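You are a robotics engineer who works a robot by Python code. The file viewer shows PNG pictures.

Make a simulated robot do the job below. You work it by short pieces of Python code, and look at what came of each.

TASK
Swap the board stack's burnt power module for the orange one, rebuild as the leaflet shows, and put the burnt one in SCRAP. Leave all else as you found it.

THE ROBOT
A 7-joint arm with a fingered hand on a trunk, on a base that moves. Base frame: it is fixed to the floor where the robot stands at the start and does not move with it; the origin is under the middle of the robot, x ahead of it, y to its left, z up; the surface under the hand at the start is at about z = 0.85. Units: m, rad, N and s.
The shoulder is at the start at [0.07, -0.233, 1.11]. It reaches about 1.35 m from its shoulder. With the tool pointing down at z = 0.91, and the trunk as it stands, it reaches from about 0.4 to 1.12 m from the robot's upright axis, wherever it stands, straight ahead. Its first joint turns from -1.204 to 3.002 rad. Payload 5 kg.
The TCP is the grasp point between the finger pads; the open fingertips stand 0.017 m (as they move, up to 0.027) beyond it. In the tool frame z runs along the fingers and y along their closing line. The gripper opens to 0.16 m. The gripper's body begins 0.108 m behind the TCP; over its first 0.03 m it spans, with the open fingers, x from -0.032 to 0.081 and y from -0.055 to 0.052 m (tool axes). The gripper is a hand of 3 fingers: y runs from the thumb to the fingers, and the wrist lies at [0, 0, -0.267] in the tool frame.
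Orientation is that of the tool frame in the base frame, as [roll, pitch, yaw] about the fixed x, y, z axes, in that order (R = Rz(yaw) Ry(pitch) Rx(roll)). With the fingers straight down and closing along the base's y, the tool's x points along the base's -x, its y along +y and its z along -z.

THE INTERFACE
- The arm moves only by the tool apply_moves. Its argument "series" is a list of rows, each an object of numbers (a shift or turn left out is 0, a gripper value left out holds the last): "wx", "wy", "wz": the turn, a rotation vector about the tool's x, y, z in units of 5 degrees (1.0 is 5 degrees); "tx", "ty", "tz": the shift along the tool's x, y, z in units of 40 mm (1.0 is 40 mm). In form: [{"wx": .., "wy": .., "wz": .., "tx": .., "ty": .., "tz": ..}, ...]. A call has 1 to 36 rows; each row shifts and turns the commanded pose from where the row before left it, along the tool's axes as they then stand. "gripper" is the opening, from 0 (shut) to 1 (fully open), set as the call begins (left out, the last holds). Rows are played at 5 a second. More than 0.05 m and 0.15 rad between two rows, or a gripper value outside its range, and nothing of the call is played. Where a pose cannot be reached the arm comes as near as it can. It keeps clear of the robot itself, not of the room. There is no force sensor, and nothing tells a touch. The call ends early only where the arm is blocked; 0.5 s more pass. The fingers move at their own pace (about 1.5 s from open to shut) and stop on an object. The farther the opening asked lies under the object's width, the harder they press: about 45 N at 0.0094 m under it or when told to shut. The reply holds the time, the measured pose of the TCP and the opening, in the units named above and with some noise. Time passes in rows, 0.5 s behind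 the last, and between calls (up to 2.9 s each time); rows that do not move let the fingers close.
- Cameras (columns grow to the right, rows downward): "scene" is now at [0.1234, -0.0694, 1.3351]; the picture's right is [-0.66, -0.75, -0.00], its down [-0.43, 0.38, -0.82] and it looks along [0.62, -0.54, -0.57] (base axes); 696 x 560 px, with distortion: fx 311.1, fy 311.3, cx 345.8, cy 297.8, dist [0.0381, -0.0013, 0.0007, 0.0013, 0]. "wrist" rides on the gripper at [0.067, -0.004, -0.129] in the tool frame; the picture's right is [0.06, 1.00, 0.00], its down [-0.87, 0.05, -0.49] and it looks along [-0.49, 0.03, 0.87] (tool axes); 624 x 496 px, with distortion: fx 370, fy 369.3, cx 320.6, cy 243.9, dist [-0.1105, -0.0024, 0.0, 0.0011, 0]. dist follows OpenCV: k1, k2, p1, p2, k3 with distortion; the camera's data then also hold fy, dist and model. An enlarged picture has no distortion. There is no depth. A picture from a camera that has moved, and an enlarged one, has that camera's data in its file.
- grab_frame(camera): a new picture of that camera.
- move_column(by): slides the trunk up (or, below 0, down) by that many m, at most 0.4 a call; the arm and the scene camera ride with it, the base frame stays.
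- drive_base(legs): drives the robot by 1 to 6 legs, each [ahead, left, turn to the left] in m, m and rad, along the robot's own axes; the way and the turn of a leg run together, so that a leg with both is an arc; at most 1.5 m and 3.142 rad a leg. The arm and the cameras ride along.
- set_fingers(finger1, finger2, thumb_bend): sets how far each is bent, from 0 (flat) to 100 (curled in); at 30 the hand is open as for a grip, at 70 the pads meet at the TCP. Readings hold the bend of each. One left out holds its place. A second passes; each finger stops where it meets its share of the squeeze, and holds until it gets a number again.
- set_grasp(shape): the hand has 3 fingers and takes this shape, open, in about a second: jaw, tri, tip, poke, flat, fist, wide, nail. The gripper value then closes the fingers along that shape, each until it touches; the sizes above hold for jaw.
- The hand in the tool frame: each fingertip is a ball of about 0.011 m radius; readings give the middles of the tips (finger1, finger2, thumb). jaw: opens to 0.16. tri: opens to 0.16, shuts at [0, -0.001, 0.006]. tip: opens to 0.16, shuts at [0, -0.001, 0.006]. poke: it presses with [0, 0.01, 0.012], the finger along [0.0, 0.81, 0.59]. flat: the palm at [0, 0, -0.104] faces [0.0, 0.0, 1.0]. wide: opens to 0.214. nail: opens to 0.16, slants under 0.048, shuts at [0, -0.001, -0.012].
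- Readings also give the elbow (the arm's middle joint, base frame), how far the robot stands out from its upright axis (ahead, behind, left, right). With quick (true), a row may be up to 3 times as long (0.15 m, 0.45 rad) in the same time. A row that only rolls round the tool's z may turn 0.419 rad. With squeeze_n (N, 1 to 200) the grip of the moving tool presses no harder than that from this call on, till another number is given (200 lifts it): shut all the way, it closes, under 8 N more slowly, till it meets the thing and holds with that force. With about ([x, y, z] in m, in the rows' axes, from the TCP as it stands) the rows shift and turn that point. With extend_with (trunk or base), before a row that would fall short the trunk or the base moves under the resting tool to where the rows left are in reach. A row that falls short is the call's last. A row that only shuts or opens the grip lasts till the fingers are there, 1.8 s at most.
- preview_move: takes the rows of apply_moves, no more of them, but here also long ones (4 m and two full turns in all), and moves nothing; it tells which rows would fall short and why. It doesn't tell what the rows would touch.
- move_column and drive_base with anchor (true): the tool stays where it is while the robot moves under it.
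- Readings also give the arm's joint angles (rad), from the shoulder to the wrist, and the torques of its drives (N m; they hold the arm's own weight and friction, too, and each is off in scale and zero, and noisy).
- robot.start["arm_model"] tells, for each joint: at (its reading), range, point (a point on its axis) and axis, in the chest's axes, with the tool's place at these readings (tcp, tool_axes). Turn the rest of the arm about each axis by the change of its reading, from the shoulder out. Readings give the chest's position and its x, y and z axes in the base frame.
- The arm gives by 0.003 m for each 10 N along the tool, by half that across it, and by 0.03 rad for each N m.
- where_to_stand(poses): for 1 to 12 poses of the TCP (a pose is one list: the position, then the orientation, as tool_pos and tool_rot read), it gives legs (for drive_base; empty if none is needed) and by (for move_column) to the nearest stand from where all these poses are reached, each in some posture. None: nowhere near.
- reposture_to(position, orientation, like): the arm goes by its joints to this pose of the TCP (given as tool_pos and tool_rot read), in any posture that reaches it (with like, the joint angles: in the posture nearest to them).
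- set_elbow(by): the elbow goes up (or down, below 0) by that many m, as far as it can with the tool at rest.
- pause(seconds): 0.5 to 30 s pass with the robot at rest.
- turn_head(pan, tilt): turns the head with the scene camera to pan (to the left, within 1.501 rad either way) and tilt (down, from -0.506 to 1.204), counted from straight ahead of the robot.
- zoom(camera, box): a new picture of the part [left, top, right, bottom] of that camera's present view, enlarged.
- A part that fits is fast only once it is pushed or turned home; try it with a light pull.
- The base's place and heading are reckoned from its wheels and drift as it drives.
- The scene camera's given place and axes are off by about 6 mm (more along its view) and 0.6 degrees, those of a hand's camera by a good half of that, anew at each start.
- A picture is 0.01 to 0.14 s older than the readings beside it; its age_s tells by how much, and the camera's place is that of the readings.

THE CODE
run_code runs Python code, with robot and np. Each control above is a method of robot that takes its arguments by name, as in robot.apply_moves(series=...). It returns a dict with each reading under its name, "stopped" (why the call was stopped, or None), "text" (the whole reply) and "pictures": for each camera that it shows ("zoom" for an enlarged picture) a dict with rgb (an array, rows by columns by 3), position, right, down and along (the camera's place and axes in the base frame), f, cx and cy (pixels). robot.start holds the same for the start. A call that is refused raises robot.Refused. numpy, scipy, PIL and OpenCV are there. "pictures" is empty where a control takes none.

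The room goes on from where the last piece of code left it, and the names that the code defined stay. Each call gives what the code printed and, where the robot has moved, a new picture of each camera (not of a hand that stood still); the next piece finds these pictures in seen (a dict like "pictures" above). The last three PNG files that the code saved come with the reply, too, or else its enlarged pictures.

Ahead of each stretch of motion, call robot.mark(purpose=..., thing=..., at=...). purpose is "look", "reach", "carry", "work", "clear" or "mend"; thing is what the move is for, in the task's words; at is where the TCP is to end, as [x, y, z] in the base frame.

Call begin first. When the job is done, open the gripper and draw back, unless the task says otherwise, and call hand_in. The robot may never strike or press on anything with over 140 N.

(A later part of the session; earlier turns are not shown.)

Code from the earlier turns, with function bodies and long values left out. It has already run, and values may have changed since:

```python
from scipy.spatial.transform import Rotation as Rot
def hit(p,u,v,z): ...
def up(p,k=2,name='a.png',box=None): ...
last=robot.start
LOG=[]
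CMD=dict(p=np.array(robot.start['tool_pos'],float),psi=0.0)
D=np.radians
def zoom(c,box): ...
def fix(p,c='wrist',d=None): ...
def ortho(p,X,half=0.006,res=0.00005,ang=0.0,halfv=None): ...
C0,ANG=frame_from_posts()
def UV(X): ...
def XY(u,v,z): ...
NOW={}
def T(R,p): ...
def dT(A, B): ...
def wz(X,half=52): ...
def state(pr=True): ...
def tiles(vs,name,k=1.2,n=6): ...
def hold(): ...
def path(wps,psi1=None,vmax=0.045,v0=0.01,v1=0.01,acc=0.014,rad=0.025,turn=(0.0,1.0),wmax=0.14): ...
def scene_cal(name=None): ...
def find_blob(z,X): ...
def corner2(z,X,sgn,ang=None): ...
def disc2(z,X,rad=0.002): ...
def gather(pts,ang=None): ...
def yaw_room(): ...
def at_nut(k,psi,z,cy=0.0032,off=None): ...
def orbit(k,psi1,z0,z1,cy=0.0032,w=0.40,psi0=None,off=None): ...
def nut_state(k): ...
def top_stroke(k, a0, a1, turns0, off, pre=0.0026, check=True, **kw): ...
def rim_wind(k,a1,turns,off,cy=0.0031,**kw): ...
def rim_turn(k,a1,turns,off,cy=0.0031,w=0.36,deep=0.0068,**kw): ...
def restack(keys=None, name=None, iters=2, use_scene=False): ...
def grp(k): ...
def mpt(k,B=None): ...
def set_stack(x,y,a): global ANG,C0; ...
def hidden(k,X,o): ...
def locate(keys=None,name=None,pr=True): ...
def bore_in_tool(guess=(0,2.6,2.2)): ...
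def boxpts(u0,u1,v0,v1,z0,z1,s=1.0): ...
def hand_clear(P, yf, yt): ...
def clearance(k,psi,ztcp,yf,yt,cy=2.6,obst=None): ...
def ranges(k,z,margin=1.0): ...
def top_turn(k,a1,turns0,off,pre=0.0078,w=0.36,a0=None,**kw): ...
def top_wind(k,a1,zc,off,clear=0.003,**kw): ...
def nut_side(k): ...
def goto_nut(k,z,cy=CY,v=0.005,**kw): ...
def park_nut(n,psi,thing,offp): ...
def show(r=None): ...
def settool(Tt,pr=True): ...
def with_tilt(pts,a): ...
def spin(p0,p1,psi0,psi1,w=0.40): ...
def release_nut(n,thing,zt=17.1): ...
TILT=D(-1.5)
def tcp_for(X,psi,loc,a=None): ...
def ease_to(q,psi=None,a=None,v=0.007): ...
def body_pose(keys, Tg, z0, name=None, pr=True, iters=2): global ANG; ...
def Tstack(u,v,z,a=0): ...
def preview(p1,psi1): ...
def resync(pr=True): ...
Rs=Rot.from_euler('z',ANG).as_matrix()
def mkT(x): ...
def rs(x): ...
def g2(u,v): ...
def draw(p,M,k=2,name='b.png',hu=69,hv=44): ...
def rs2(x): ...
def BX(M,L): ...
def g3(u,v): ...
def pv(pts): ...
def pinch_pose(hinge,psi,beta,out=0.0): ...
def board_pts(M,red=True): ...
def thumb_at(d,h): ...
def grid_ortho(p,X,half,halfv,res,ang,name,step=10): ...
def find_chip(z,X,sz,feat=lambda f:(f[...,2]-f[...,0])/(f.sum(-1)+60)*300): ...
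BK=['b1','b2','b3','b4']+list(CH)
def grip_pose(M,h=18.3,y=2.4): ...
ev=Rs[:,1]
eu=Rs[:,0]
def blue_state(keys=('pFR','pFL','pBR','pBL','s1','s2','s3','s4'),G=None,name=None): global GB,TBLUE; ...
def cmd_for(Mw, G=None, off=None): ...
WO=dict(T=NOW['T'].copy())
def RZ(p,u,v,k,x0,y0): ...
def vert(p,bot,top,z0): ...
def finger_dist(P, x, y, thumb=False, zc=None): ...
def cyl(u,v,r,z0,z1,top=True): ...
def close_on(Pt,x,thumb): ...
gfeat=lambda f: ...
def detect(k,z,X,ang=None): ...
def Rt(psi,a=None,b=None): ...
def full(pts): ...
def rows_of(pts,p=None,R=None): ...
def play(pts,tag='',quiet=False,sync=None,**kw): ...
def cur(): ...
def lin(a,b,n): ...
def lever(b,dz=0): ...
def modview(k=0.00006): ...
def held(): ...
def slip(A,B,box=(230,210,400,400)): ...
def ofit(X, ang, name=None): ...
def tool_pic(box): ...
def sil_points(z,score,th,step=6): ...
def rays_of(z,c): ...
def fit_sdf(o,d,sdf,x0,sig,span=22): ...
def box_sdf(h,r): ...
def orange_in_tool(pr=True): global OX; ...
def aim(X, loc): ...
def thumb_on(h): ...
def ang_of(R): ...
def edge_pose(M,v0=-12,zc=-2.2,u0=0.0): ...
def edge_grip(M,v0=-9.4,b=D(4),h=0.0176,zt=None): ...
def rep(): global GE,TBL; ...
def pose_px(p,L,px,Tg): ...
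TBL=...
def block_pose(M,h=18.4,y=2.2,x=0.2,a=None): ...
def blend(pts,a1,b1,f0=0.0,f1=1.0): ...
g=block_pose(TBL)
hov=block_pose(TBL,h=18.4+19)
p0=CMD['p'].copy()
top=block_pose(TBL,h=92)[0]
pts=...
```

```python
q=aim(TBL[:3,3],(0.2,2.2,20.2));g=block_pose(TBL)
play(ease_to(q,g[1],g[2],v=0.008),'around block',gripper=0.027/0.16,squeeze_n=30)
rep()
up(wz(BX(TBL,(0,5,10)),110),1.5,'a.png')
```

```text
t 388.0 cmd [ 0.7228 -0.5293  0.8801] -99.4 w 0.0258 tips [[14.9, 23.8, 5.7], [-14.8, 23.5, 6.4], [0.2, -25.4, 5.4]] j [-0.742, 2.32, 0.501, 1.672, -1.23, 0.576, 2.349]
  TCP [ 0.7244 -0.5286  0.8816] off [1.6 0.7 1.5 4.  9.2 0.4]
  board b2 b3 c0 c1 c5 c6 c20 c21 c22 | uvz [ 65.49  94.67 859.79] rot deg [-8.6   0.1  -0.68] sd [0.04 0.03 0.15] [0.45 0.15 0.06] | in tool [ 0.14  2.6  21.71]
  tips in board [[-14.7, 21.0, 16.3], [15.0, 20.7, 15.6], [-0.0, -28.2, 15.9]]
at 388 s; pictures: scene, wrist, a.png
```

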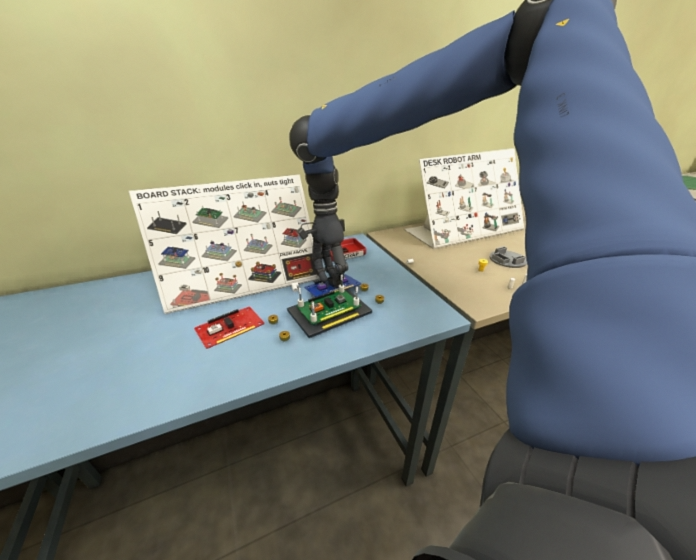

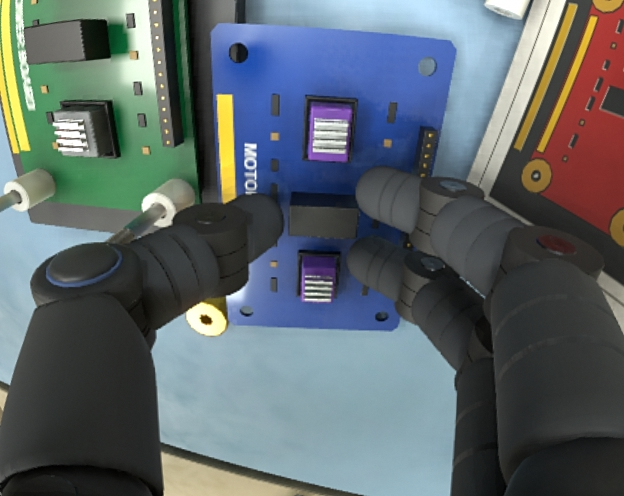

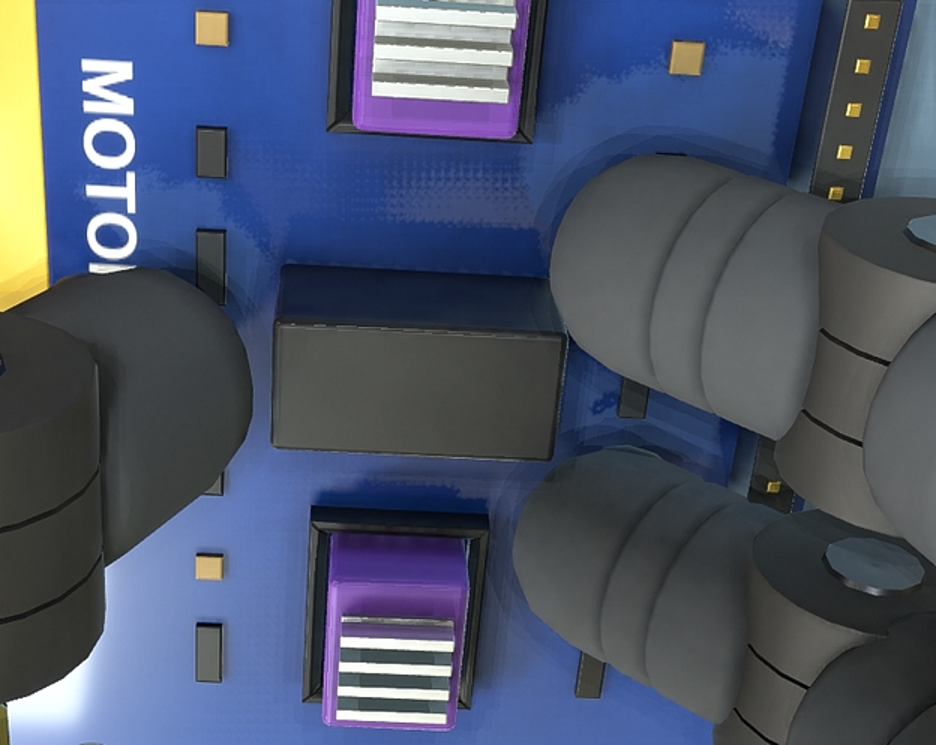

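```python
q=CMD['p']+NOW['R'][:,2]*0.004
play([(CMD['p']*0.35+q*0.65,CMD['psi']),(q,CMD['psi'])],'nails down',quiet=True,sync=False)
rep()
play(hold()*3,'close',gripper=0.012/0.16,squeeze_n=3)
rep();GE0=GE.copy();print(np.degrees(Rot.from_matrix(GE[:3,:3]@Rt(0,0,0)).as_rotvec()))
up(wz(BX(TBL,(0,5,10)),110),1.5,'a.png')
```

```text
TCP [ 0.7244 -0.5293  0.8798] off [ 2.1 -0.1  3.6  7.3 17.5  0.8]
  board b2 b3 c0 c1 c5 c6 c20 c21 c22 | uvz [ 66.22  94.67 860.09] rot deg [-8.59  0.1  -0.77] sd [0.04 0.03 0.15] [0.44 0.15 0.06] | in tool [ 0.09  2.37 19.56]
  tips in board [[-14.8, 21.3, 14.0], [14.9, 21.1, 13.3], [-0.0, -27.9, 14.0]]
t 390.0 cmd [ 0.7223 -0.5292  0.8762] -99.4 w 0.0174 tips [[15.5, 21.3, 6.6], [-14.5, 20.2, 6.1], [0.2, -20.8, 5.2]] j [-0.747, 2.32, 0.501, 1.672, -1.227, 0.576, 2.349]
  TCP [ 0.7231 -0.5282  0.8787] off [ 0.8  1.   2.5  6.6 11.8  0.4]
  board b2 b3 c0 c1 c5 c6 c20 c21 c22 | uvz [ 65.29  94.44 859.63] rot deg [-8.44  0.04 -0.66] sd [0.04 0.03 0.15] [0.44 0.15 0.06] | in tool [ 0.14  3.4  18.77]
  tips in board [[-15.3, 17.8, 12.4], [14.7, 16.7, 12.8], [-0.0, -24.3, 13.3]]
[ 0.5637 -0.2285 -0.0035]
at 390 s; pictures: scene, wrist, a.png
```

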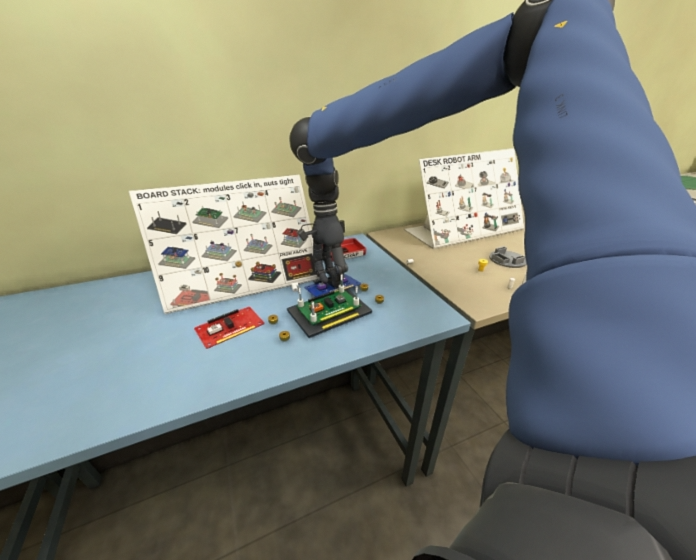

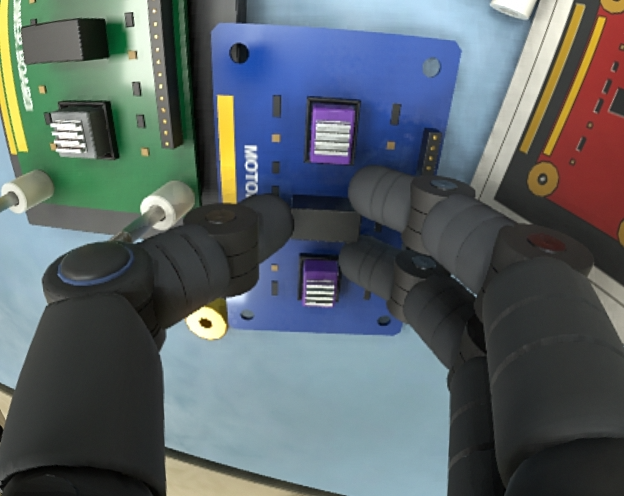

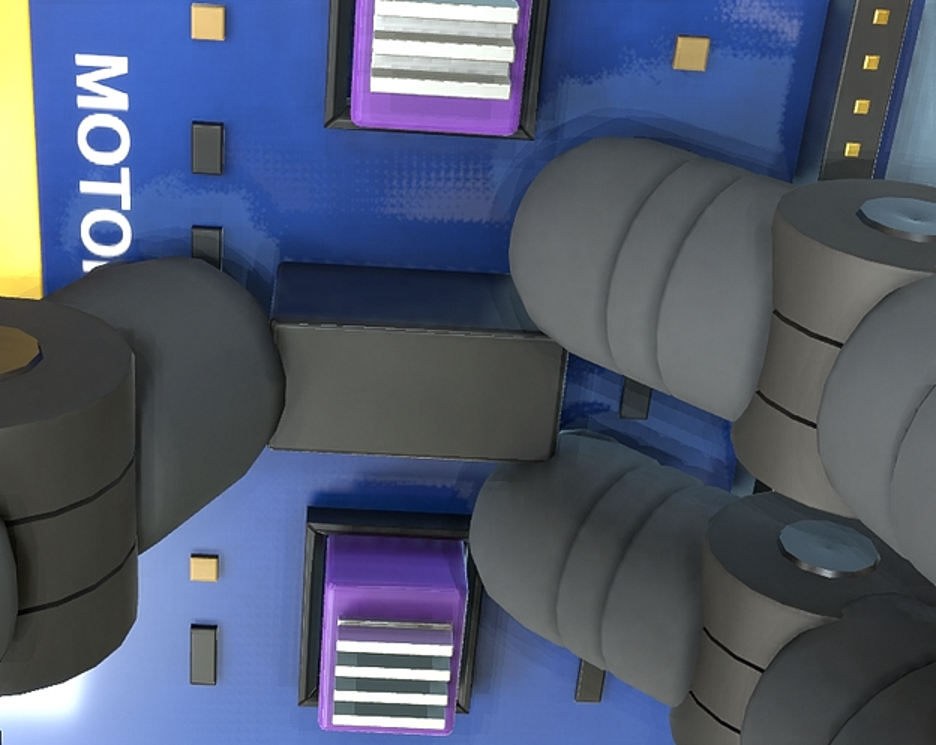

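```python
def tool_for(Mw,G,off=np.zeros(3)):
    Tt=Mw@np.linalg.inv(G);return (Tt[:3,3]-off,*ang_of(Tt[:3,:3]))
h=tool_for(T(Rs,XY(0,0,0.9335)),GE,np.array([0.001,0,0]));print(h[0],np.degrees(h[1:]))
robot.mark(purpose='carry',thing='blue board',at=[float(x) for x in h[0]-[0,0,0.04]])
p0=CMD['p'].copy();zt=h[0][2]+0.014
pts=path([np.append(p0[:2],zt),np.append(h[0][:2],zt),h[0]],h[1],vmax=0.03,v0=0.006,v1=0.003,acc=0.011,rad=[0.012,0.012])
pts=blend(pts,h[2],h[3],0.08,0.45)
for e in pts:
    M=T(Rt(*e[1:]),e[0])@GE;print(UV(M[:3,3]).round(1),'front bottom',UV(BX(M,(0,-45,-2.5))).round(1))
play(pts,'blue to posts',gripper=0.012/0.16,squeeze_n=2.5)
def held(keys=BK,z0=30.04):
    global TBL,GE
    state();TBL=NOW['T']@GE;TBL=body_pose(keys,TBL,z0);I=np.linalg.inv(TBL);GE=np.linalg.inv(NOW['T'])@TBL
    d=dT(GE,GE0);print('  slip',(d[:3]*1000).round(2),np.degrees(d[3:]).round(2))
    print('  tips in board',[((I@np.append(NOW['p']+NOW['R']@np.array(t),1))[:3]*1000).round(1).tolist() for t in last['fingertips']])
held()
def holeview(name='a.png'):
    vs=[]
    for (u,v) in [(-60,35),(60,35),(-60,-35),(60,-35)]:
        X=BX(TBL,(u,v,0));z=wz(X,40);im,_=ortho(z,X,0.008,res=0.00004,ang=ANG);vs.append(im)
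    tiles(vs,name,1.0,2)
holeview()
```

```text
[ 0.6359 -0.449   0.9522] [-98.714   -0.5637   0.2285]
[ 66.5  94.2 867.2] front bottom [ 66.   49.2 870.4]
[ 66.5  94.9 886.4] front bottom [ 66.   49.8 888. ]
[ 66.5  95.5 913.1] front bottom [ 66.   50.5 913.1]
[ 66.   95.6 940.5] front bottom [ 65.7  50.6 938.8]
[ 52.4  75.9 947.5] front bottom [ 52.1  30.9 945. ]
[ 37.   53.3 947.5] front bottom [ 36.8   8.3 945. ]
[ 21.7  30.7 947.5] front bottom [ 21.5 -14.3 945. ]
[  7.5   9.9 947.5] front bottom [  7.5 -35.1 945. ]
[  0.2  -1.  940.8] front bottom [  0.1 -46.  938.3]
[  0.2  -1.  933.5] front bottom [  0.2 -46.  931. ]
t 392.5 cmd [ 0.6359 -0.449   0.9522] -98.7 w 0.0176 tips [[15.5, 21.3, 6.6], [-14.5, 20.2, 6.1], [0.2, -20.8, 5.2]] j [-0.475, 2.25, 0.508, 2.042, -1.21, 0.478, 2.618]
  TCP [ 0.6368 -0.4483  0.9523] off [ 1.   0.7  0.1 -1.1  5.4 -3.6]
  board b2 b3 c0 c1 c5 c6 c20 c21 c22 | uvz [ -0.52  -0.09 933.33] rot deg [ 0.01 -0.37 -0.23] sd [0.04 0.03 0.15] [0.44 0.15 0.06] | in tool [ 0.02  3.54 19.01]
  slip [-0.12  0.15  0.25] [-0.3  -0.26  0.02]
  tips in board [[-15.4, 17.7, 12.6], [14.6, 16.6, 12.9], [-0.1, -24.4, 13.7]]
at 392 s; pictures: scene, wrist, a.png
```

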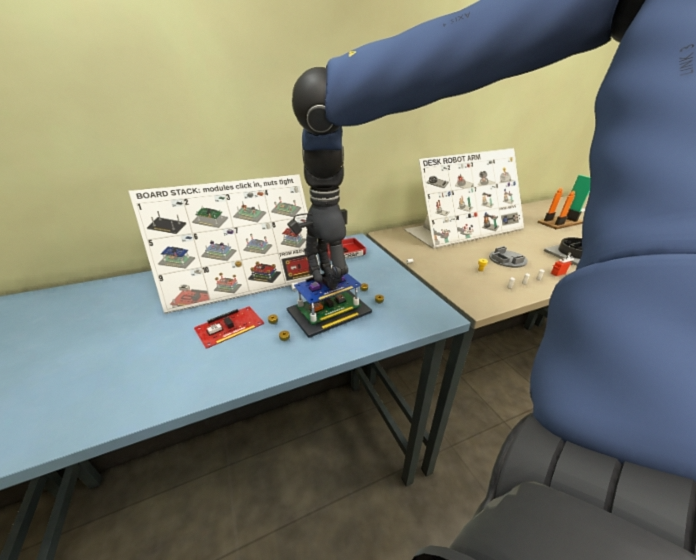

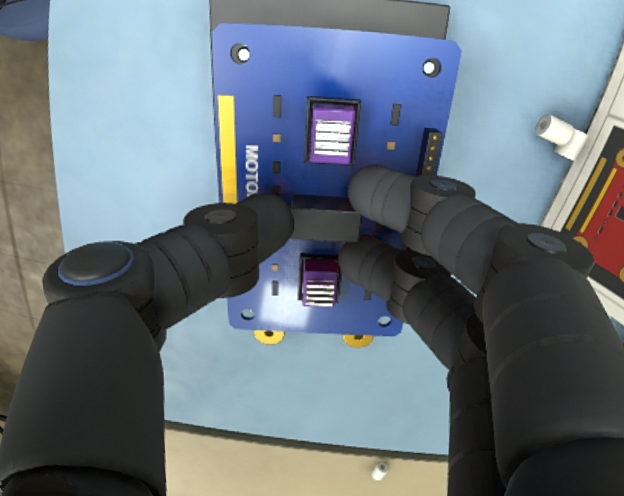

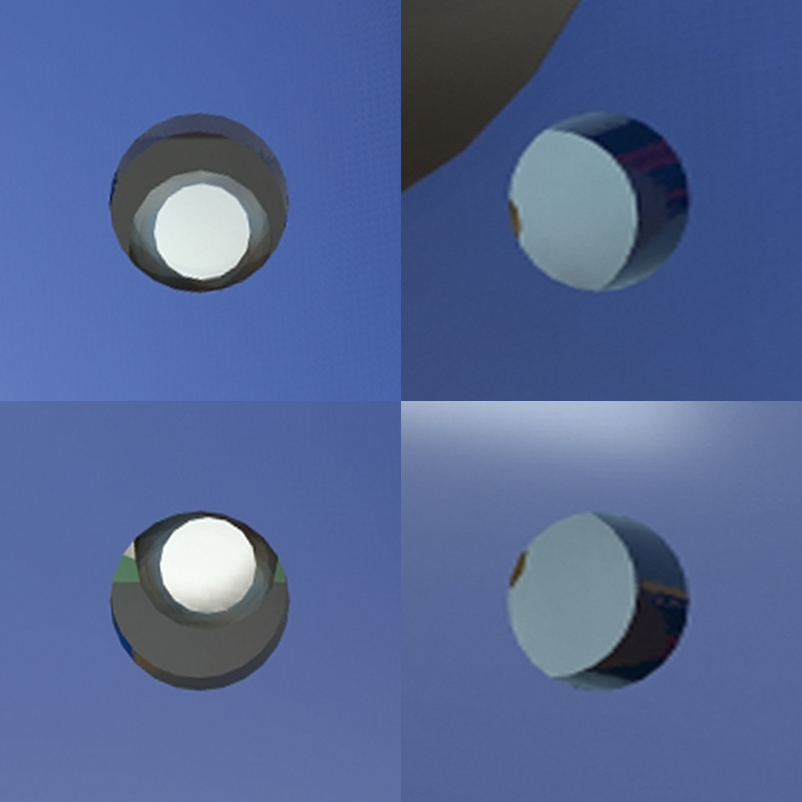

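```python
p0=CMD['p']+eu*0.00055+ev*0.0007;ps=CMD['psi']+D(0.22)
play([(p0-[0,0,d],ps) for d in (0.0015,0.004,0.007,0.011)],'blue onto tips',sync=False)
held();holeview()
```

```text
t 393.6 cmd [ 0.6365 -0.4496  0.9412] -98.5 w 0.0176 tips [[15.5, 21.3, 6.6], [-14.5, 20.2, 6.1], [0.2, -20.8, 5.2]] j [-0.489, 2.243, 0.503, 2.046, -1.199, 0.463, 2.62]
  TCP [ 0.6361 -0.4494  0.9413] off [-0.4  0.2  0.  -0.9  6.6 -5.5]
  board b2 b3 c0 c1 c5 c6 c20 c21 c22 | uvz [  0.29  -0.73 922.2 ] rot deg [-0.19  1.11  0.02] sd [0.04 0.03 0.15] [0.42 0.14 0.06] | in tool [ 0.47  3.47 19.08]
  slip [0.34 0.08 0.32] [-0.17  1.22 -0.11]
  tips in board [[-15.2, 17.8, 12.3], [14.8, 16.6, 13.4], [-0.0, -24.4, 13.7]]
at 394 s; pictures: scene, wrist, a.png
```

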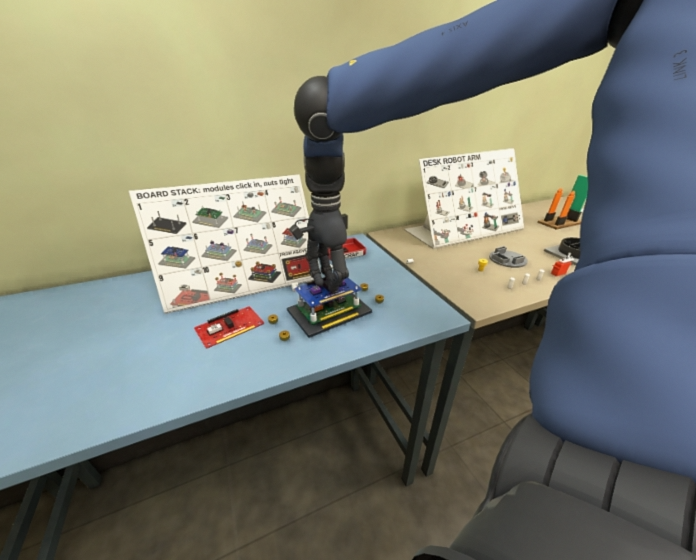

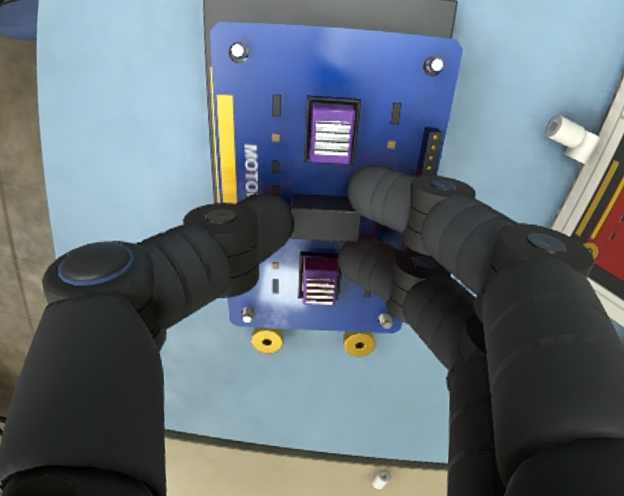

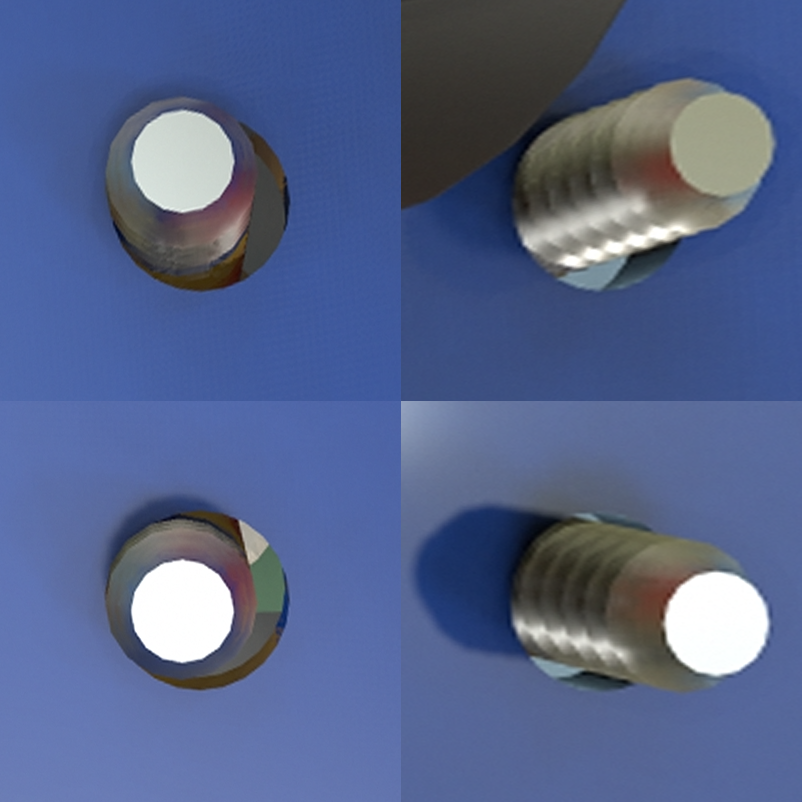

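```python
p0=CMD['p']-eu*0.0008+ev*0.0004;ps=CMD['psi']
play([(p0-[0,0,d],ps) for d in (0.003,0.009,0.016,0.023,0.0275,0.0295)],'blue down',sync=False)
held();holeview()
```

```text
t 395.3 cmd [ 0.637  -0.4489  0.9117] -98.5 w 0.0164 tips [[14.6, 18.7, 5.9], [-15.1, 19.2, 5.9], [-0.5, -19.1, 5.3]] j [-0.527, 2.234, 0.494, 2.059, -1.164, 0.415, 2.63]
  TCP [ 0.6387 -0.4478  0.9115] off [ 1.7  1.1 -0.2 -0.9  0.5  0.5]
  board b2 b3 c0 c1 c5 c6 c20 c21 c22 | uvz [ -1.3    2.   893.05] rot deg [0.04 0.01 0.01] sd [0.04 0.03 0.15] [0.44 0.15 0.06] | in tool [ 0.04  3.81 18.49]
  slip [-0.1   0.41 -0.28] [-0.06  0.07  0.24]
  tips in board [[-14.6, 14.7, 12.8], [15.1, 15.3, 12.7], [0.7, -23.0, 13.0]]
at 395 s; pictures: scene, wrist, a.png
```

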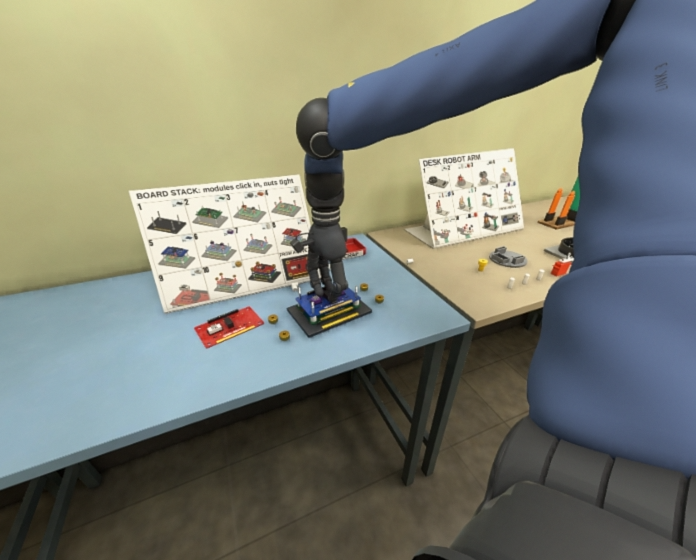

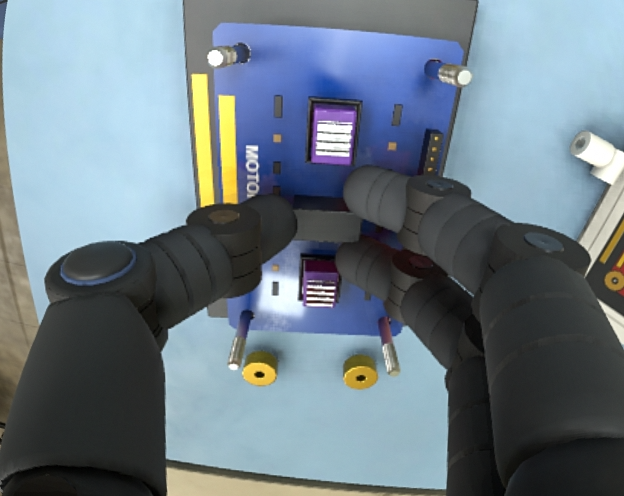

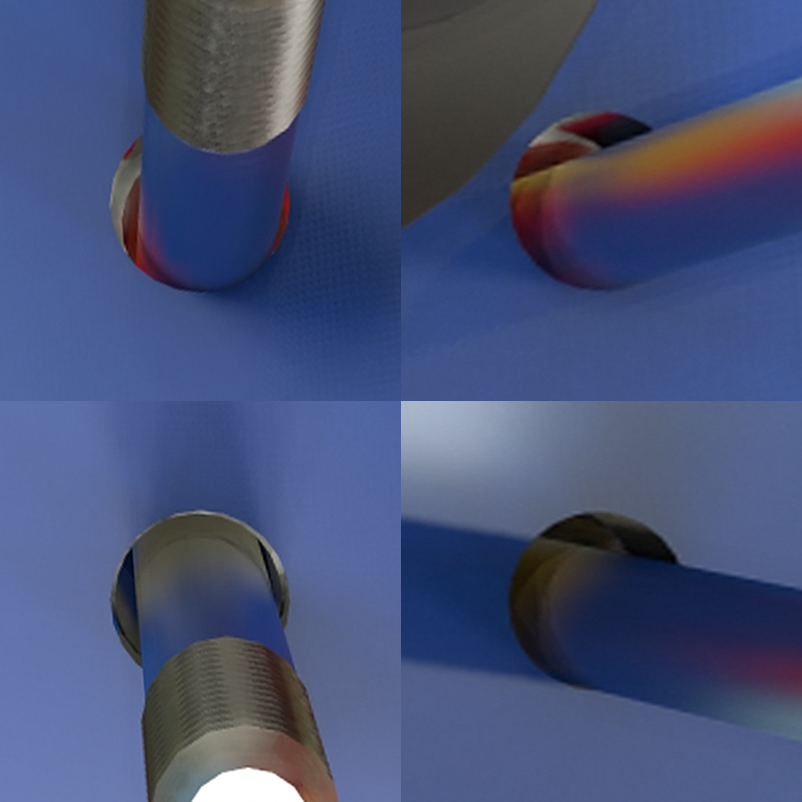

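```python
am=robot.start['arm_model'];print(am)
print(last['joint angles'],last['chest position'],last['chest axes'],last['elbow'],last['trunk travel left (down, up)'],last['stands out'])
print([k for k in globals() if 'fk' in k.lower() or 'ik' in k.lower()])
```

```text
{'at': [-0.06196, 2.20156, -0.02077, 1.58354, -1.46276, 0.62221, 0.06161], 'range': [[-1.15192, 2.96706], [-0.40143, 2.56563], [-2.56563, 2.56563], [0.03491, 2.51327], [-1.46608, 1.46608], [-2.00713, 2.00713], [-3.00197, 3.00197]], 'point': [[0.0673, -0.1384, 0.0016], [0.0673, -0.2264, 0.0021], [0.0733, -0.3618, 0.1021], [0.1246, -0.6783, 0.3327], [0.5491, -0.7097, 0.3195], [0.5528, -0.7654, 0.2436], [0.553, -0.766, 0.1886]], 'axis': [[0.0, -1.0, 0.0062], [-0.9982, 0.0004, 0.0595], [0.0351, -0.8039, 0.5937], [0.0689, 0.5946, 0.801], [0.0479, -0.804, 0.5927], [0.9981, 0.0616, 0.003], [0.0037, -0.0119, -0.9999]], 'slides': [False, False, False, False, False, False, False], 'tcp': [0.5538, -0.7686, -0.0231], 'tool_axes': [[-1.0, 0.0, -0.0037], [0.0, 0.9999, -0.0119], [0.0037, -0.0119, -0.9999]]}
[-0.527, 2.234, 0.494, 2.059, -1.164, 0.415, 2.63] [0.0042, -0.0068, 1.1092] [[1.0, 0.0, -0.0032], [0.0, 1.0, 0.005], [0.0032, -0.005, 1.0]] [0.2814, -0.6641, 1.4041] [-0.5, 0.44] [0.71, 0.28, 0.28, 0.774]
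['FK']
at 395 s; pictures: none, as the robot has not moved
```

```python
AQ=np.array(am['at']);AP=np.array(am['point']);AA=np.array(am['axis']);AA/=np.linalg.norm(AA,axis=1)[:,None];AR=np.array(am['range'])
def chest(): return T(np.array(last['chest axes']).T,np.array(last['chest position']))
def fk(q,C=None,all_=False):
    M=chest() if C is None else C;pts=[]
    for i in range(7):
        pts.append((M@np.append(AP[i],1))[:3]);R=Rot.from_rotvec(AA[i]*(q[i]-AQ[i])).as_matrix();M=M@T(R,AP[i]-R@AP[i])
    U,_,Vt=np.linalg.svd(np.array(am['tool_axes']).T);M=M@T(U@Vt,np.array(am['tcp']))
    return (M,np.array(pts)) if all_ else M
M,P=fk(np.array(last['joint angles']),all_=True);print(M[:3,3],last['tool_pos'],P.round(3),last['elbow'])
a=(CMD['p']+[0,0,0.08],CMD['psi'],0,0)
r=robot.preview_move(series=rows_of(lin(cur(),a,2)));print(r)
POSTS={'FL':(-0.06,-0.035),'FR':(0.06,-0.035),'BL':(-0.06,0.035),'BR':(0.06,0.035)}
for ps in range(-120,211,15):
    o=[]
    for k in ('FL','BR'):
        b=(XY(*POSTS[k],0.99),D(ps),0,0);c=(XY(*POSTS[k],0.94),D(ps),0,D(90))
        t=robot.preview_move(series=rows_of(lin(cur(),a,1)+lin(a,b,6)+lin(b,c,6)))['text'].split('\n')[0]
        o.append(t[:150])
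    print(ps,o)
```

```text
[ 0.6362 -0.4442  0.9164] [0.6384, -0.4479, 0.9117] [[ 0.072 -0.145  1.11 ]
 [ 0.071 -0.233  1.11 ]
 [ 0.124 -0.366  1.2  ]
 [ 0.281 -0.664  1.405]
 [ 0.602 -0.42   1.269]
 [ 0.633 -0.443  1.183]
 [ 0.634 -0.443  1.128]] [0.2814, -0.6641, 1.4041]
{'stopped': None, 'text': 'every row is in reach\nfingertips at the last pose, as now bent (base frame): [[0.658, -0.437, 0.986], [0.654, -0.466, 0.986], [0.618, -0.446, 0.987]]', 'every row is in reach': '', 'fingertips at the last pose, as now bent (base frame)': [[0.658, -0.437, 0.986], [0.654, -0.466, 0.986], [0.618, -0.446, 0.987]], 'pictures': {}}
-120 ['would fall short: row 7, 8, 9 (row 7: joint 5, 7 at its end (1 is at the shoulder); short by 0.009 m and 0.052 rad; another posture of the arm reaches', 'every row is in reach']
-105 ['every row is in reach', 'every row is in reach']
-90 ['every row is in reach', 'would fall short: row 13 (row 13: joint 1, 7 at its end (1 is at the shoulder); short by 0.003 m and 0.07 rad; another posture of the arm reaches the ']
-75 ['every row is in reach', 'every row is in reach']
-60 ['every row is in reach', 'every row is in reach']
-45 ['every row is in reach', 'would fall short: row 10, 11, 12, 13 (row 10: joint 2, 5 at its end (1 is at the shoulder); short by 0.003 m and 0.087 rad; no clear posture reaches t']
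-30 ['would fall short: row 11, 12, 13 (row 11: joint 2, 5 at its end (1 is at the shoulder); short by 0.007 m and 0.262 rad; the last pose is in reach with', 'would fall short: row 10, 11, 12, 13 (row 10: joint 2, 5 at its end (1 is at the shoulder); short by 0.005 m and 0.209 rad; no clear posture reaches t']
-15 ['would fall short: row 10, 11, 12, 13 (row 10: joint 2, 5 at its end (1 is at the shoulder); short by 0.004 m and 0.157 rad; no clear posture reaches t', 'would fall short: row 10, 11, 12, 13 (row 10: joint 2, 5 at its end (1 is at the shoulder); short by 0.008 m and 0.297 rad; no clear posture reaches t']
0 ['would fall short: row 10, 11, 12, 13 (row 10: joint 2, 5 at its end (1 is at the shoulder); short by 0.008 m and 0.279 rad; the last pose is in reach ', 'would fall short: row 9, 10, 11, 12, 13 (row 9: joint 2, 5 at its end (1 is at the shoulder); short by 0.002 m and 0.087 rad; no clear posture reaches']
15 ['would fall short: row 9, 10, 11, 12, 13 (row 9: joint 2, 5 at its end (1 is at the shoulder); short by 0.002 m and 0.07 rad; another posture of the ar', 'would fall short: row 9, 10, 11, 12, 13 (row 9: joint 2, 5 at its end (1 is at the shoulder); short by 0.003 m and 0.105 rad; another posture of the a']
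30 ['would fall short: row 9, 10, 11, 12, 13 (row 9: joint 2, 5 at its end (1 is at the shoulder); short by 0.003 m and 0.105 rad; another posture of the a', 'would fall short: row 9, 10, 11, 12, 13 (row 9: joint 2, 5 at its end (1 is at the shoulder); short by 0.003 m and 0.105 rad; another posture of the a']
45 ['would fall short: row 9, 10, 11, 12, 13 (row 9: joint 2, 5 at its end (1 is at the shoulder); short by 0.003 m and 0.122 rad; the last pose is in reac', 'would fall short: row 9, 10, 11, 12, 13 (row 9: joint 2, 5 at its end (1 is at the shoulder); short by 0.002 m and 0.087 rad; another posture of the a']
60 ['would fall short: row 9, 10, 11, 12, 13 (row 9: joint 2, 5 at its end (1 is at the shoulder); short by 0.002 m and 0.122 rad; no clear posture reaches', 'would fall short: row 10, 11, 12, 13 (row 10: joint 2, 5 at its end (1 is at the shoulder); short by 0.008 m and 0.314 rad; the last pose is in reach ']
75 ['would fall short: row 9, 10, 11, 12, 13 (row 9: joint 2, 5 at its end (1 is at the shoulder); short by 0.002 m and 0.087 rad; the last pose is in reac', 'would fall short: row 10, 11, 12, 13 (row 10: joint 2, 5 at its end (1 is at the shoulder); short by 0.007 m and 0.244 rad; the last pose is in reach ']
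90 ['would fall short: row 10, 11, 12, 13 (row 10: joint 2, 5 at its end (1 is at the shoulder); short by 0.008 m and 0.297 rad; the last pose is in reach ', 'would fall short: row 10, 11, 12, 13 (row 10: joint 2, 5 at its end (1 is at the shoulder); short by 0.004 m and 0.14 rad; the last pose is in reach w']
105 ['would fall short: row 10, 11, 12, 13 (row 10: joint 2, 5 at its end (1 is at the shoulder); short by 0.007 m and 0.227 rad; no clear posture reaches t', 'would fall short: row 11, 12, 13 (row 11: joint 2, 5 at its end (1 is at the shoulder); short by 0.009 m and 0.279 rad; another posture of the arm rea']
120 ['would fall short: row 10, 11, 12, 13 (row 10: joint 2, 5 at its end (1 is at the shoulder); short by 0.003 m and 0.105 rad; the last pose is in reach ', 'would fall short: row 11, 12, 13 (row 11: joint 2, 5 at its end (1 is at the shoulder); short by 0.003 m and 0.105 rad; another posture of the arm rea']
135 ['would fall short: row 11, 12, 13 (row 11: joint 2, 4, 5 at its end (1 is at the shoulder); short by 0.007 m and 0.244 rad; the last pose is in reach w', 'would fall short: row 12, 13 (row 12: joint 2, 5 at its end (1 is at the shoulder); short by 0.007 m and 0.209 rad; another posture of the arm reaches']
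150 ['would fall short: row 10, 11, 12, 13 (row 10: joint 2, 4 at its end (1 is at the shoulder); short by 0.003 m and 0.087 rad; the last pose is in reach ', 'would fall short: row 13 (row 13: joint 2, 4, 5 at its end (1 is at the shoulder); short by 0.01 m and 0.297 rad; another posture of the arm reaches t']
165 ['would fall short: row 10, 11, 12, 13 (row 10: joint 4 at its end (1 is at the shoulder); short by 0.004 m and 0.14 rad; the last pose is in reach with', 'would fall short: row 13 (row 13: joint 4, 7 at its end (1 is at the shoulder); short by 0.01 m and 0.279 rad; another posture of the arm reaches the ']
180 ['would fall short: row 10, 11, 12, 13 (row 10: joint 4 at its end (1 is at the shoulder); short by 0.003 m and 0.105 rad; the last pose is in reach wit', 'would fall short: row 13 (row 13: joint 7 at its end (1 is at the shoulder); short by 0.011 m and 0.314 rad; another posture of the arm reaches the la']
195 ['would fall short: row 11, 12, 13 (row 11: joint 4 at its end (1 is at the shoulder); short by 0.007 m and 0.209 rad; the last pose is in reach with th', 'would fall short: row 13 (row 13: joint 7 at its end (1 is at the shoulder); short by 0.01 m and 0.297 rad; another posture of the arm reaches the las']
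210 ['would fall short: row 12, 13 (row 12: joint 7 at its end (1 is at the shoulder); short by 0.007 m and 0.244 rad; another posture of the arm reaches th', 'would fall short: row 13 (row 13: joint 5, 7 at its end (1 is at the shoulder); short by 0.007 m and 0.209 rad; another posture of the arm reaches the']
at 395 s; pictures: scene, wrist
```

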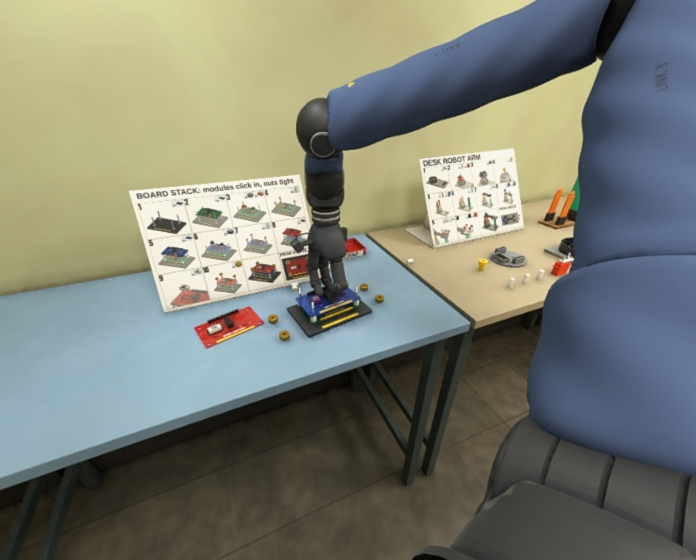

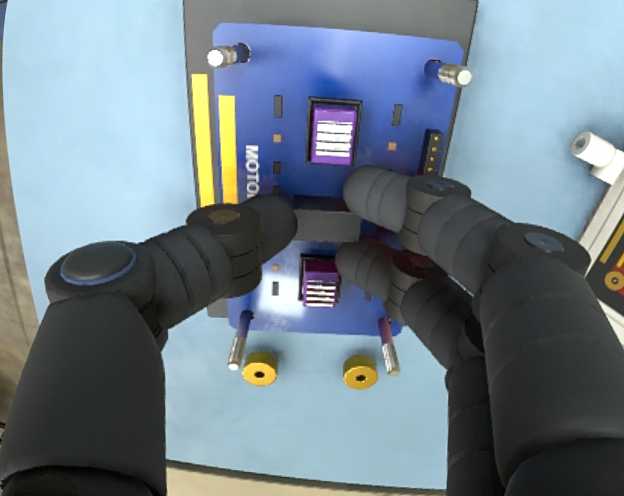

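```python
state();locate(['pFR','pFL','pBR','pBL','s1','s2','s3','s4'])
ds=scene_cal()
sc=fix(zoom('scene',[270,195,430,324]),d=ds);up(sc,1.6,'a.png')
ims=[]
for k,c in [('s12',(-0.04,0.16)),('s3',(0.115,0.19)),('s4',(0.345,0.10))]:
    ims.append(grid_ortho(WO[k],XY(*c,0.858),0.04,0.04,0.00016,ANG,None,10))
tiles(ims,'b.png',1.0,3)
```

```text
TCP [ 0.6387 -0.4478  0.9115] off [ 1.7  1.1 -0.2 -0.9  0.5  0.5]
  feats pFR pFL pBL s2 s3 (0 dropped) max 0.03 shift [-1.3065 -0.7998  0.1257  0.7552  0.142  -0.2444] {'r': [-0.6, -0.8, 0.2], 'b': [-0.3, -0.3, 1.7], 'g': [0.1, -0.2, 2.7]}
  TCP [ 0.6374 -0.4486  0.9116] off [ 0.4  0.3 -0.1 -0.2  0.7  0.3]
scene [-1.7617 -0.7825  4.4576  3.9786 -6.1858  0.1449] 0.39637257045745855
at 395 s; pictures: a.png, b.png
```

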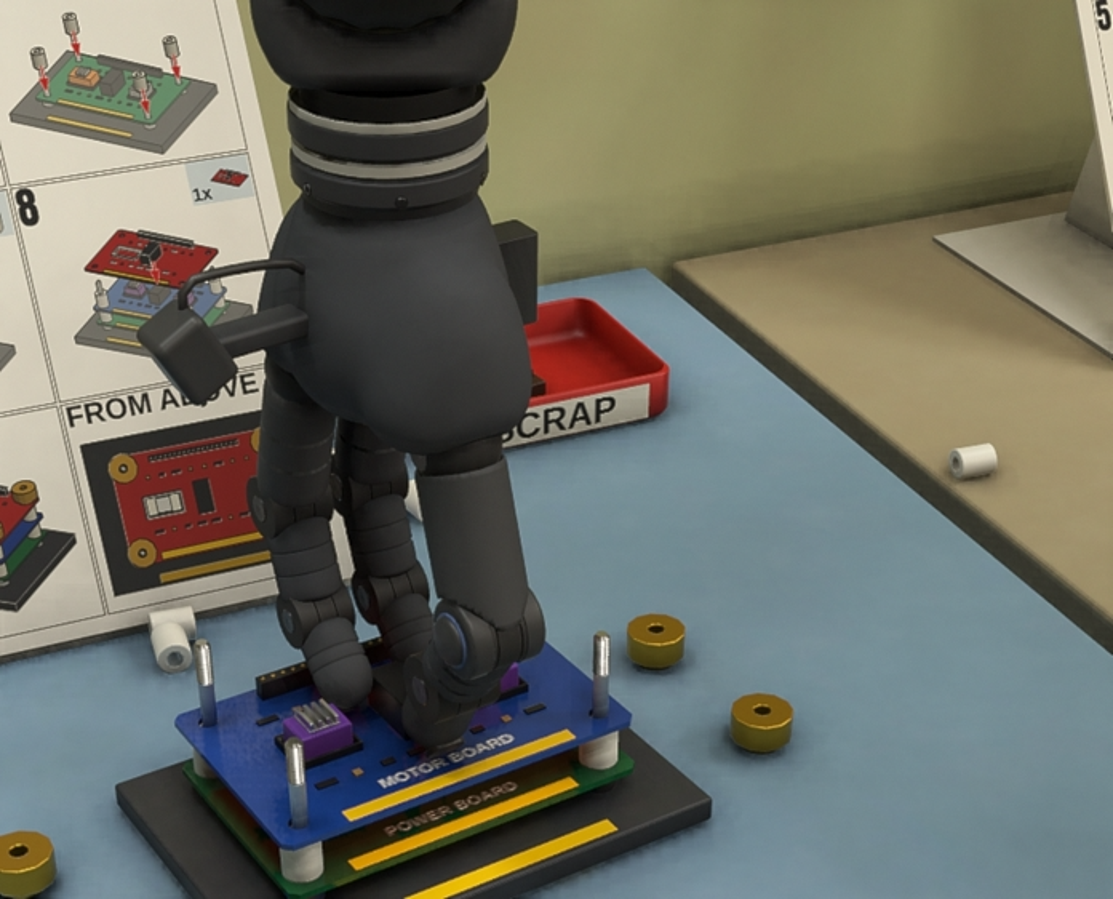

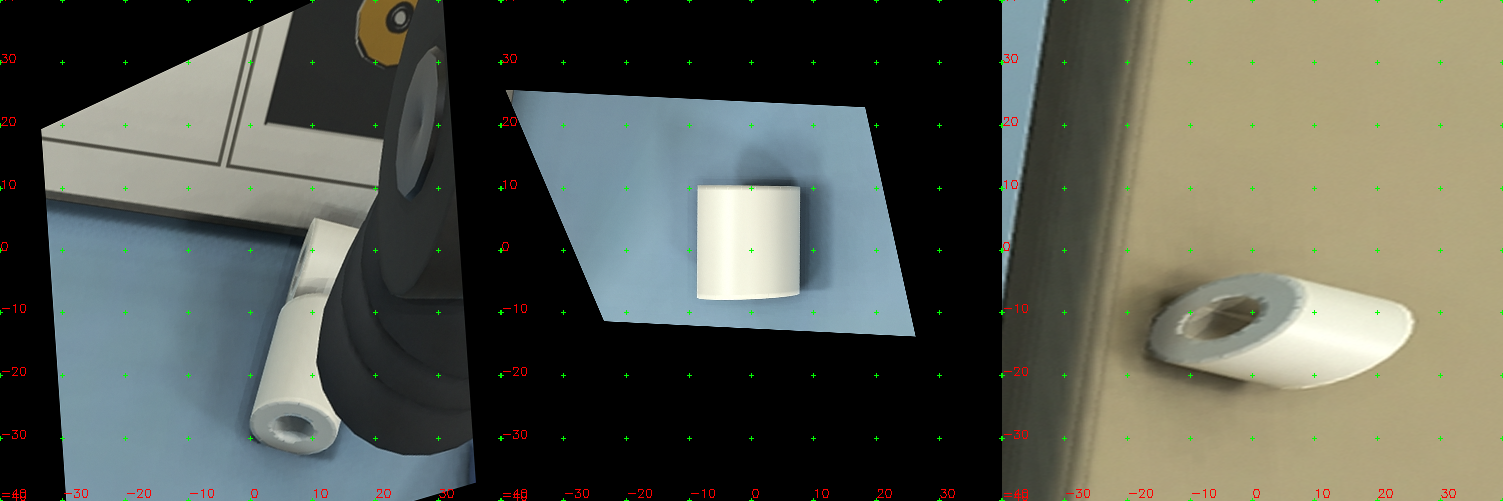

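```python
s=fix(robot.grab_frame(camera='scene')['pictures']['scene'],d=ds)
for n,(u,v) in dict(leaf2_FL=(435,246),leaf2_FR=(522,229),base2=(404,230),yellow=(482,271),grey=(492,259),white1=(511,288),leaf1_FR=(320,277)).items():
    print(n,UV(hit(s,u,v,0.851)).round(0))
```

```text
leaf2_FL [509. 134. 851.]
leaf2_FR [899.  61. 851.]
base2 [514. 306. 851.]
yellow [499. -72. 851.]
grey [592. -38. 851.]
white1 [ 487. -178.  851.]
leaf1_FR [ 63. 165. 851.]
at 395 s; pictures: none, as the robot has not moved
```

```python
def seg_d(P,a,b,r):
    a,b=np.array(a,float),np.array(b,float);s=np.clip((P-a)@(b-a)/((b-a)@(b-a)),0,1);return np.linalg.norm(P-a-s[:,None]*(b-a),axis=1)-r
def box_d(P,lo,hi):
    lo,hi=np.array(lo,float),np.array(hi,float);b=np.abs(P-(lo+hi)/2)-(hi-lo)/2;return np.linalg.norm(np.maximum(b,0),axis=1)+np.minimum(b.max(1),0)
def hand_d(P,yf=15.6,yt=-18.5):
    d=[finger_dist(P,15,yf),finger_dist(P,-15,yf),finger_dist(P,0,yt,True)]
    for x in (15,-15): d+=[seg_d(P,(x,yf+21,-10),(x,yf+31,-41),13),seg_d(P,(x,yf+31,-41),(x,30,-100),14)]
    d+=[seg_d(P,(0,yt-13,-15),(0,yt-25,-48),14.5),seg_d(P,(0,yt-25,-48),(0,-32,-100),15)]
    d+=[box_d(P,(-35,-57,-167),(35,55,-100)),box_d(P,(-47,-15,-170),(-30,15,-120)),seg_d(P,(0,0,-180),(0,0,-267),43),box_d(P,(30,-20,-160),(85,15,-110))]
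    return np.min(d,0)
def bp(lo,hi,s=2.5):
    g=[np.linspace(a,b,max(2,int((b-a)/s)+1)) for a,b in zip(lo,hi)];return np.stack(np.meshgrid(*g),-1).reshape(-1,3)
def uvb(P): P=np.array(P,float)/1000;return np.c_[C0[:2]+P[:,:2]@Rs[:2,:2].T,P[:,2]]
OB=[bp((-70,-45,893),(70,45,893.2),5),bp((-7,-14,905),(7,14,908.2)),bp((-38,36.5,899),(38,40.5,901.2)),bp((-41,-8,903),(-20,8,907.5)),bp((20,-8,903),(41,8,907.5)),bp((-300,-300,851),(480,200,851.1),20)]
OB+=[cyl(135,v,12,864,866) for v in (-33,36)]
PO={k:np.vstack([cyl(u*1000,v*1000,3,912,927),cyl(u*1000,v*1000,7,908,911)]) for k,(u,v) in POSTS.items()}
SP=np.array([0,-0.3,11.5])
def thread_pose(k,ps,b,depth=0.005,sp=SP):
    R=Rt(ps,0,b);low=XY(*POSTS[k],0.927-depth);return (low-R@((sp-[8.75,0,0])/1000),ps,0.0,b)
for k in POSTS:
    W=uvb(np.vstack(OB+[v for j,v in PO.items() if j!=k]))
    for b in (90,84,78):
        o=[]
        for ps in range(-150,-39,10):
            e=thread_pose(k,D(ps),D(b));P=(W-e[0])@Rt(*e[1:])*1000;c=hand_d(P).min()
            a=(XY(0.15,0,0.98),D(-100),0,D(30));m=(e[0]+[0,0,0.04],*e[1:])
            t=robot.preview_move(series=rows_of(lin(cur(),a,4)+lin(a,m,8)+lin(m,e,2)))['text'].startswith('every row') if c>0 else None
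            o.append('%d:%.0f%s'%(ps,c,{True:'+',False:'x',None:''}[t]))
        print(k,b,' '.join(o))
```

```text
FL 90 -150:7+ -140:1+ -130:-4 -120:-7 -110:-13 -100:-15 -90:-14 -80:-28 -70:-30 -60:-29 -50:-16 -40:-9
FL 84 -150:8+ -140:3+ -130:-2 -120:-4 -110:-9 -100:-11 -90:-10 -80:-17 -70:-17 -60:-17 -50:-16 -40:-9
FL 78 -150:8+ -140:3+ -130:-0 -120:-2 -110:-6 -100:-6 -90:-6 -80:-4 -70:-7 -60:-6 -50:-14 -40:-9
FR 90 -150:13+ -140:13+ -130:12+ -120:12+ -110:12+ -100:11+ -90:10+ -80:8+ -70:0+ -60:-7 -50:-14 -40:-9
FR 84 -150:13+ -140:13+ -130:13+ -120:13+ -110:13+ -100:13+ -90:12+ -80:9+ -70:2+ -60:-6 -50:-14 -40:-9
FR 78 -150:14+ -140:14+ -130:14+ -120:13+ -110:13+ -100:13+ -90:13+ -80:11+ -70:4+ -60:-6 -50:-14 -40:-9
BL 90 -150:-12 -140:-28 -130:-30 -120:-29 -110:-15 -100:-15 -90:-14 -80:-9 -70:-0 -60:12+ -50:13x -40:12x
BL 84 -150:-8 -140:-17 -130:-17 -120:-17 -110:-15 -100:-11 -90:-10 -80:-5 -70:1x -60:13+ -50:13+ -40:13x
BL 78 -150:-5 -140:-3 -130:-7 -120:-3 -110:-6 -100:-6 -90:-6 -80:-4 -70:5+ -60:14+ -50:14+ -40:14+
BR 90 -150:-11 -140:-3 -130:6+ -120:12+ -110:12+ -100:13+ -90:13x -80:13+ -70:12+ -60:10x -50:9x -40:8x
BR 84 -150:-5 -140:-1 -130:7+ -120:13+ -110:13+ -100:13+ -90:14+ -80:14+ -70:13+ -60:11+ -50:9x -40:8x
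BR 78 -150:0+ -140:3+ -130:9+ -120:13+ -110:14+ -100:14+ -90:14+ -80:14+ -70:14+ -60:11+ -50:9x -40:8x
at 395 s; pictures: scene, wrist
```

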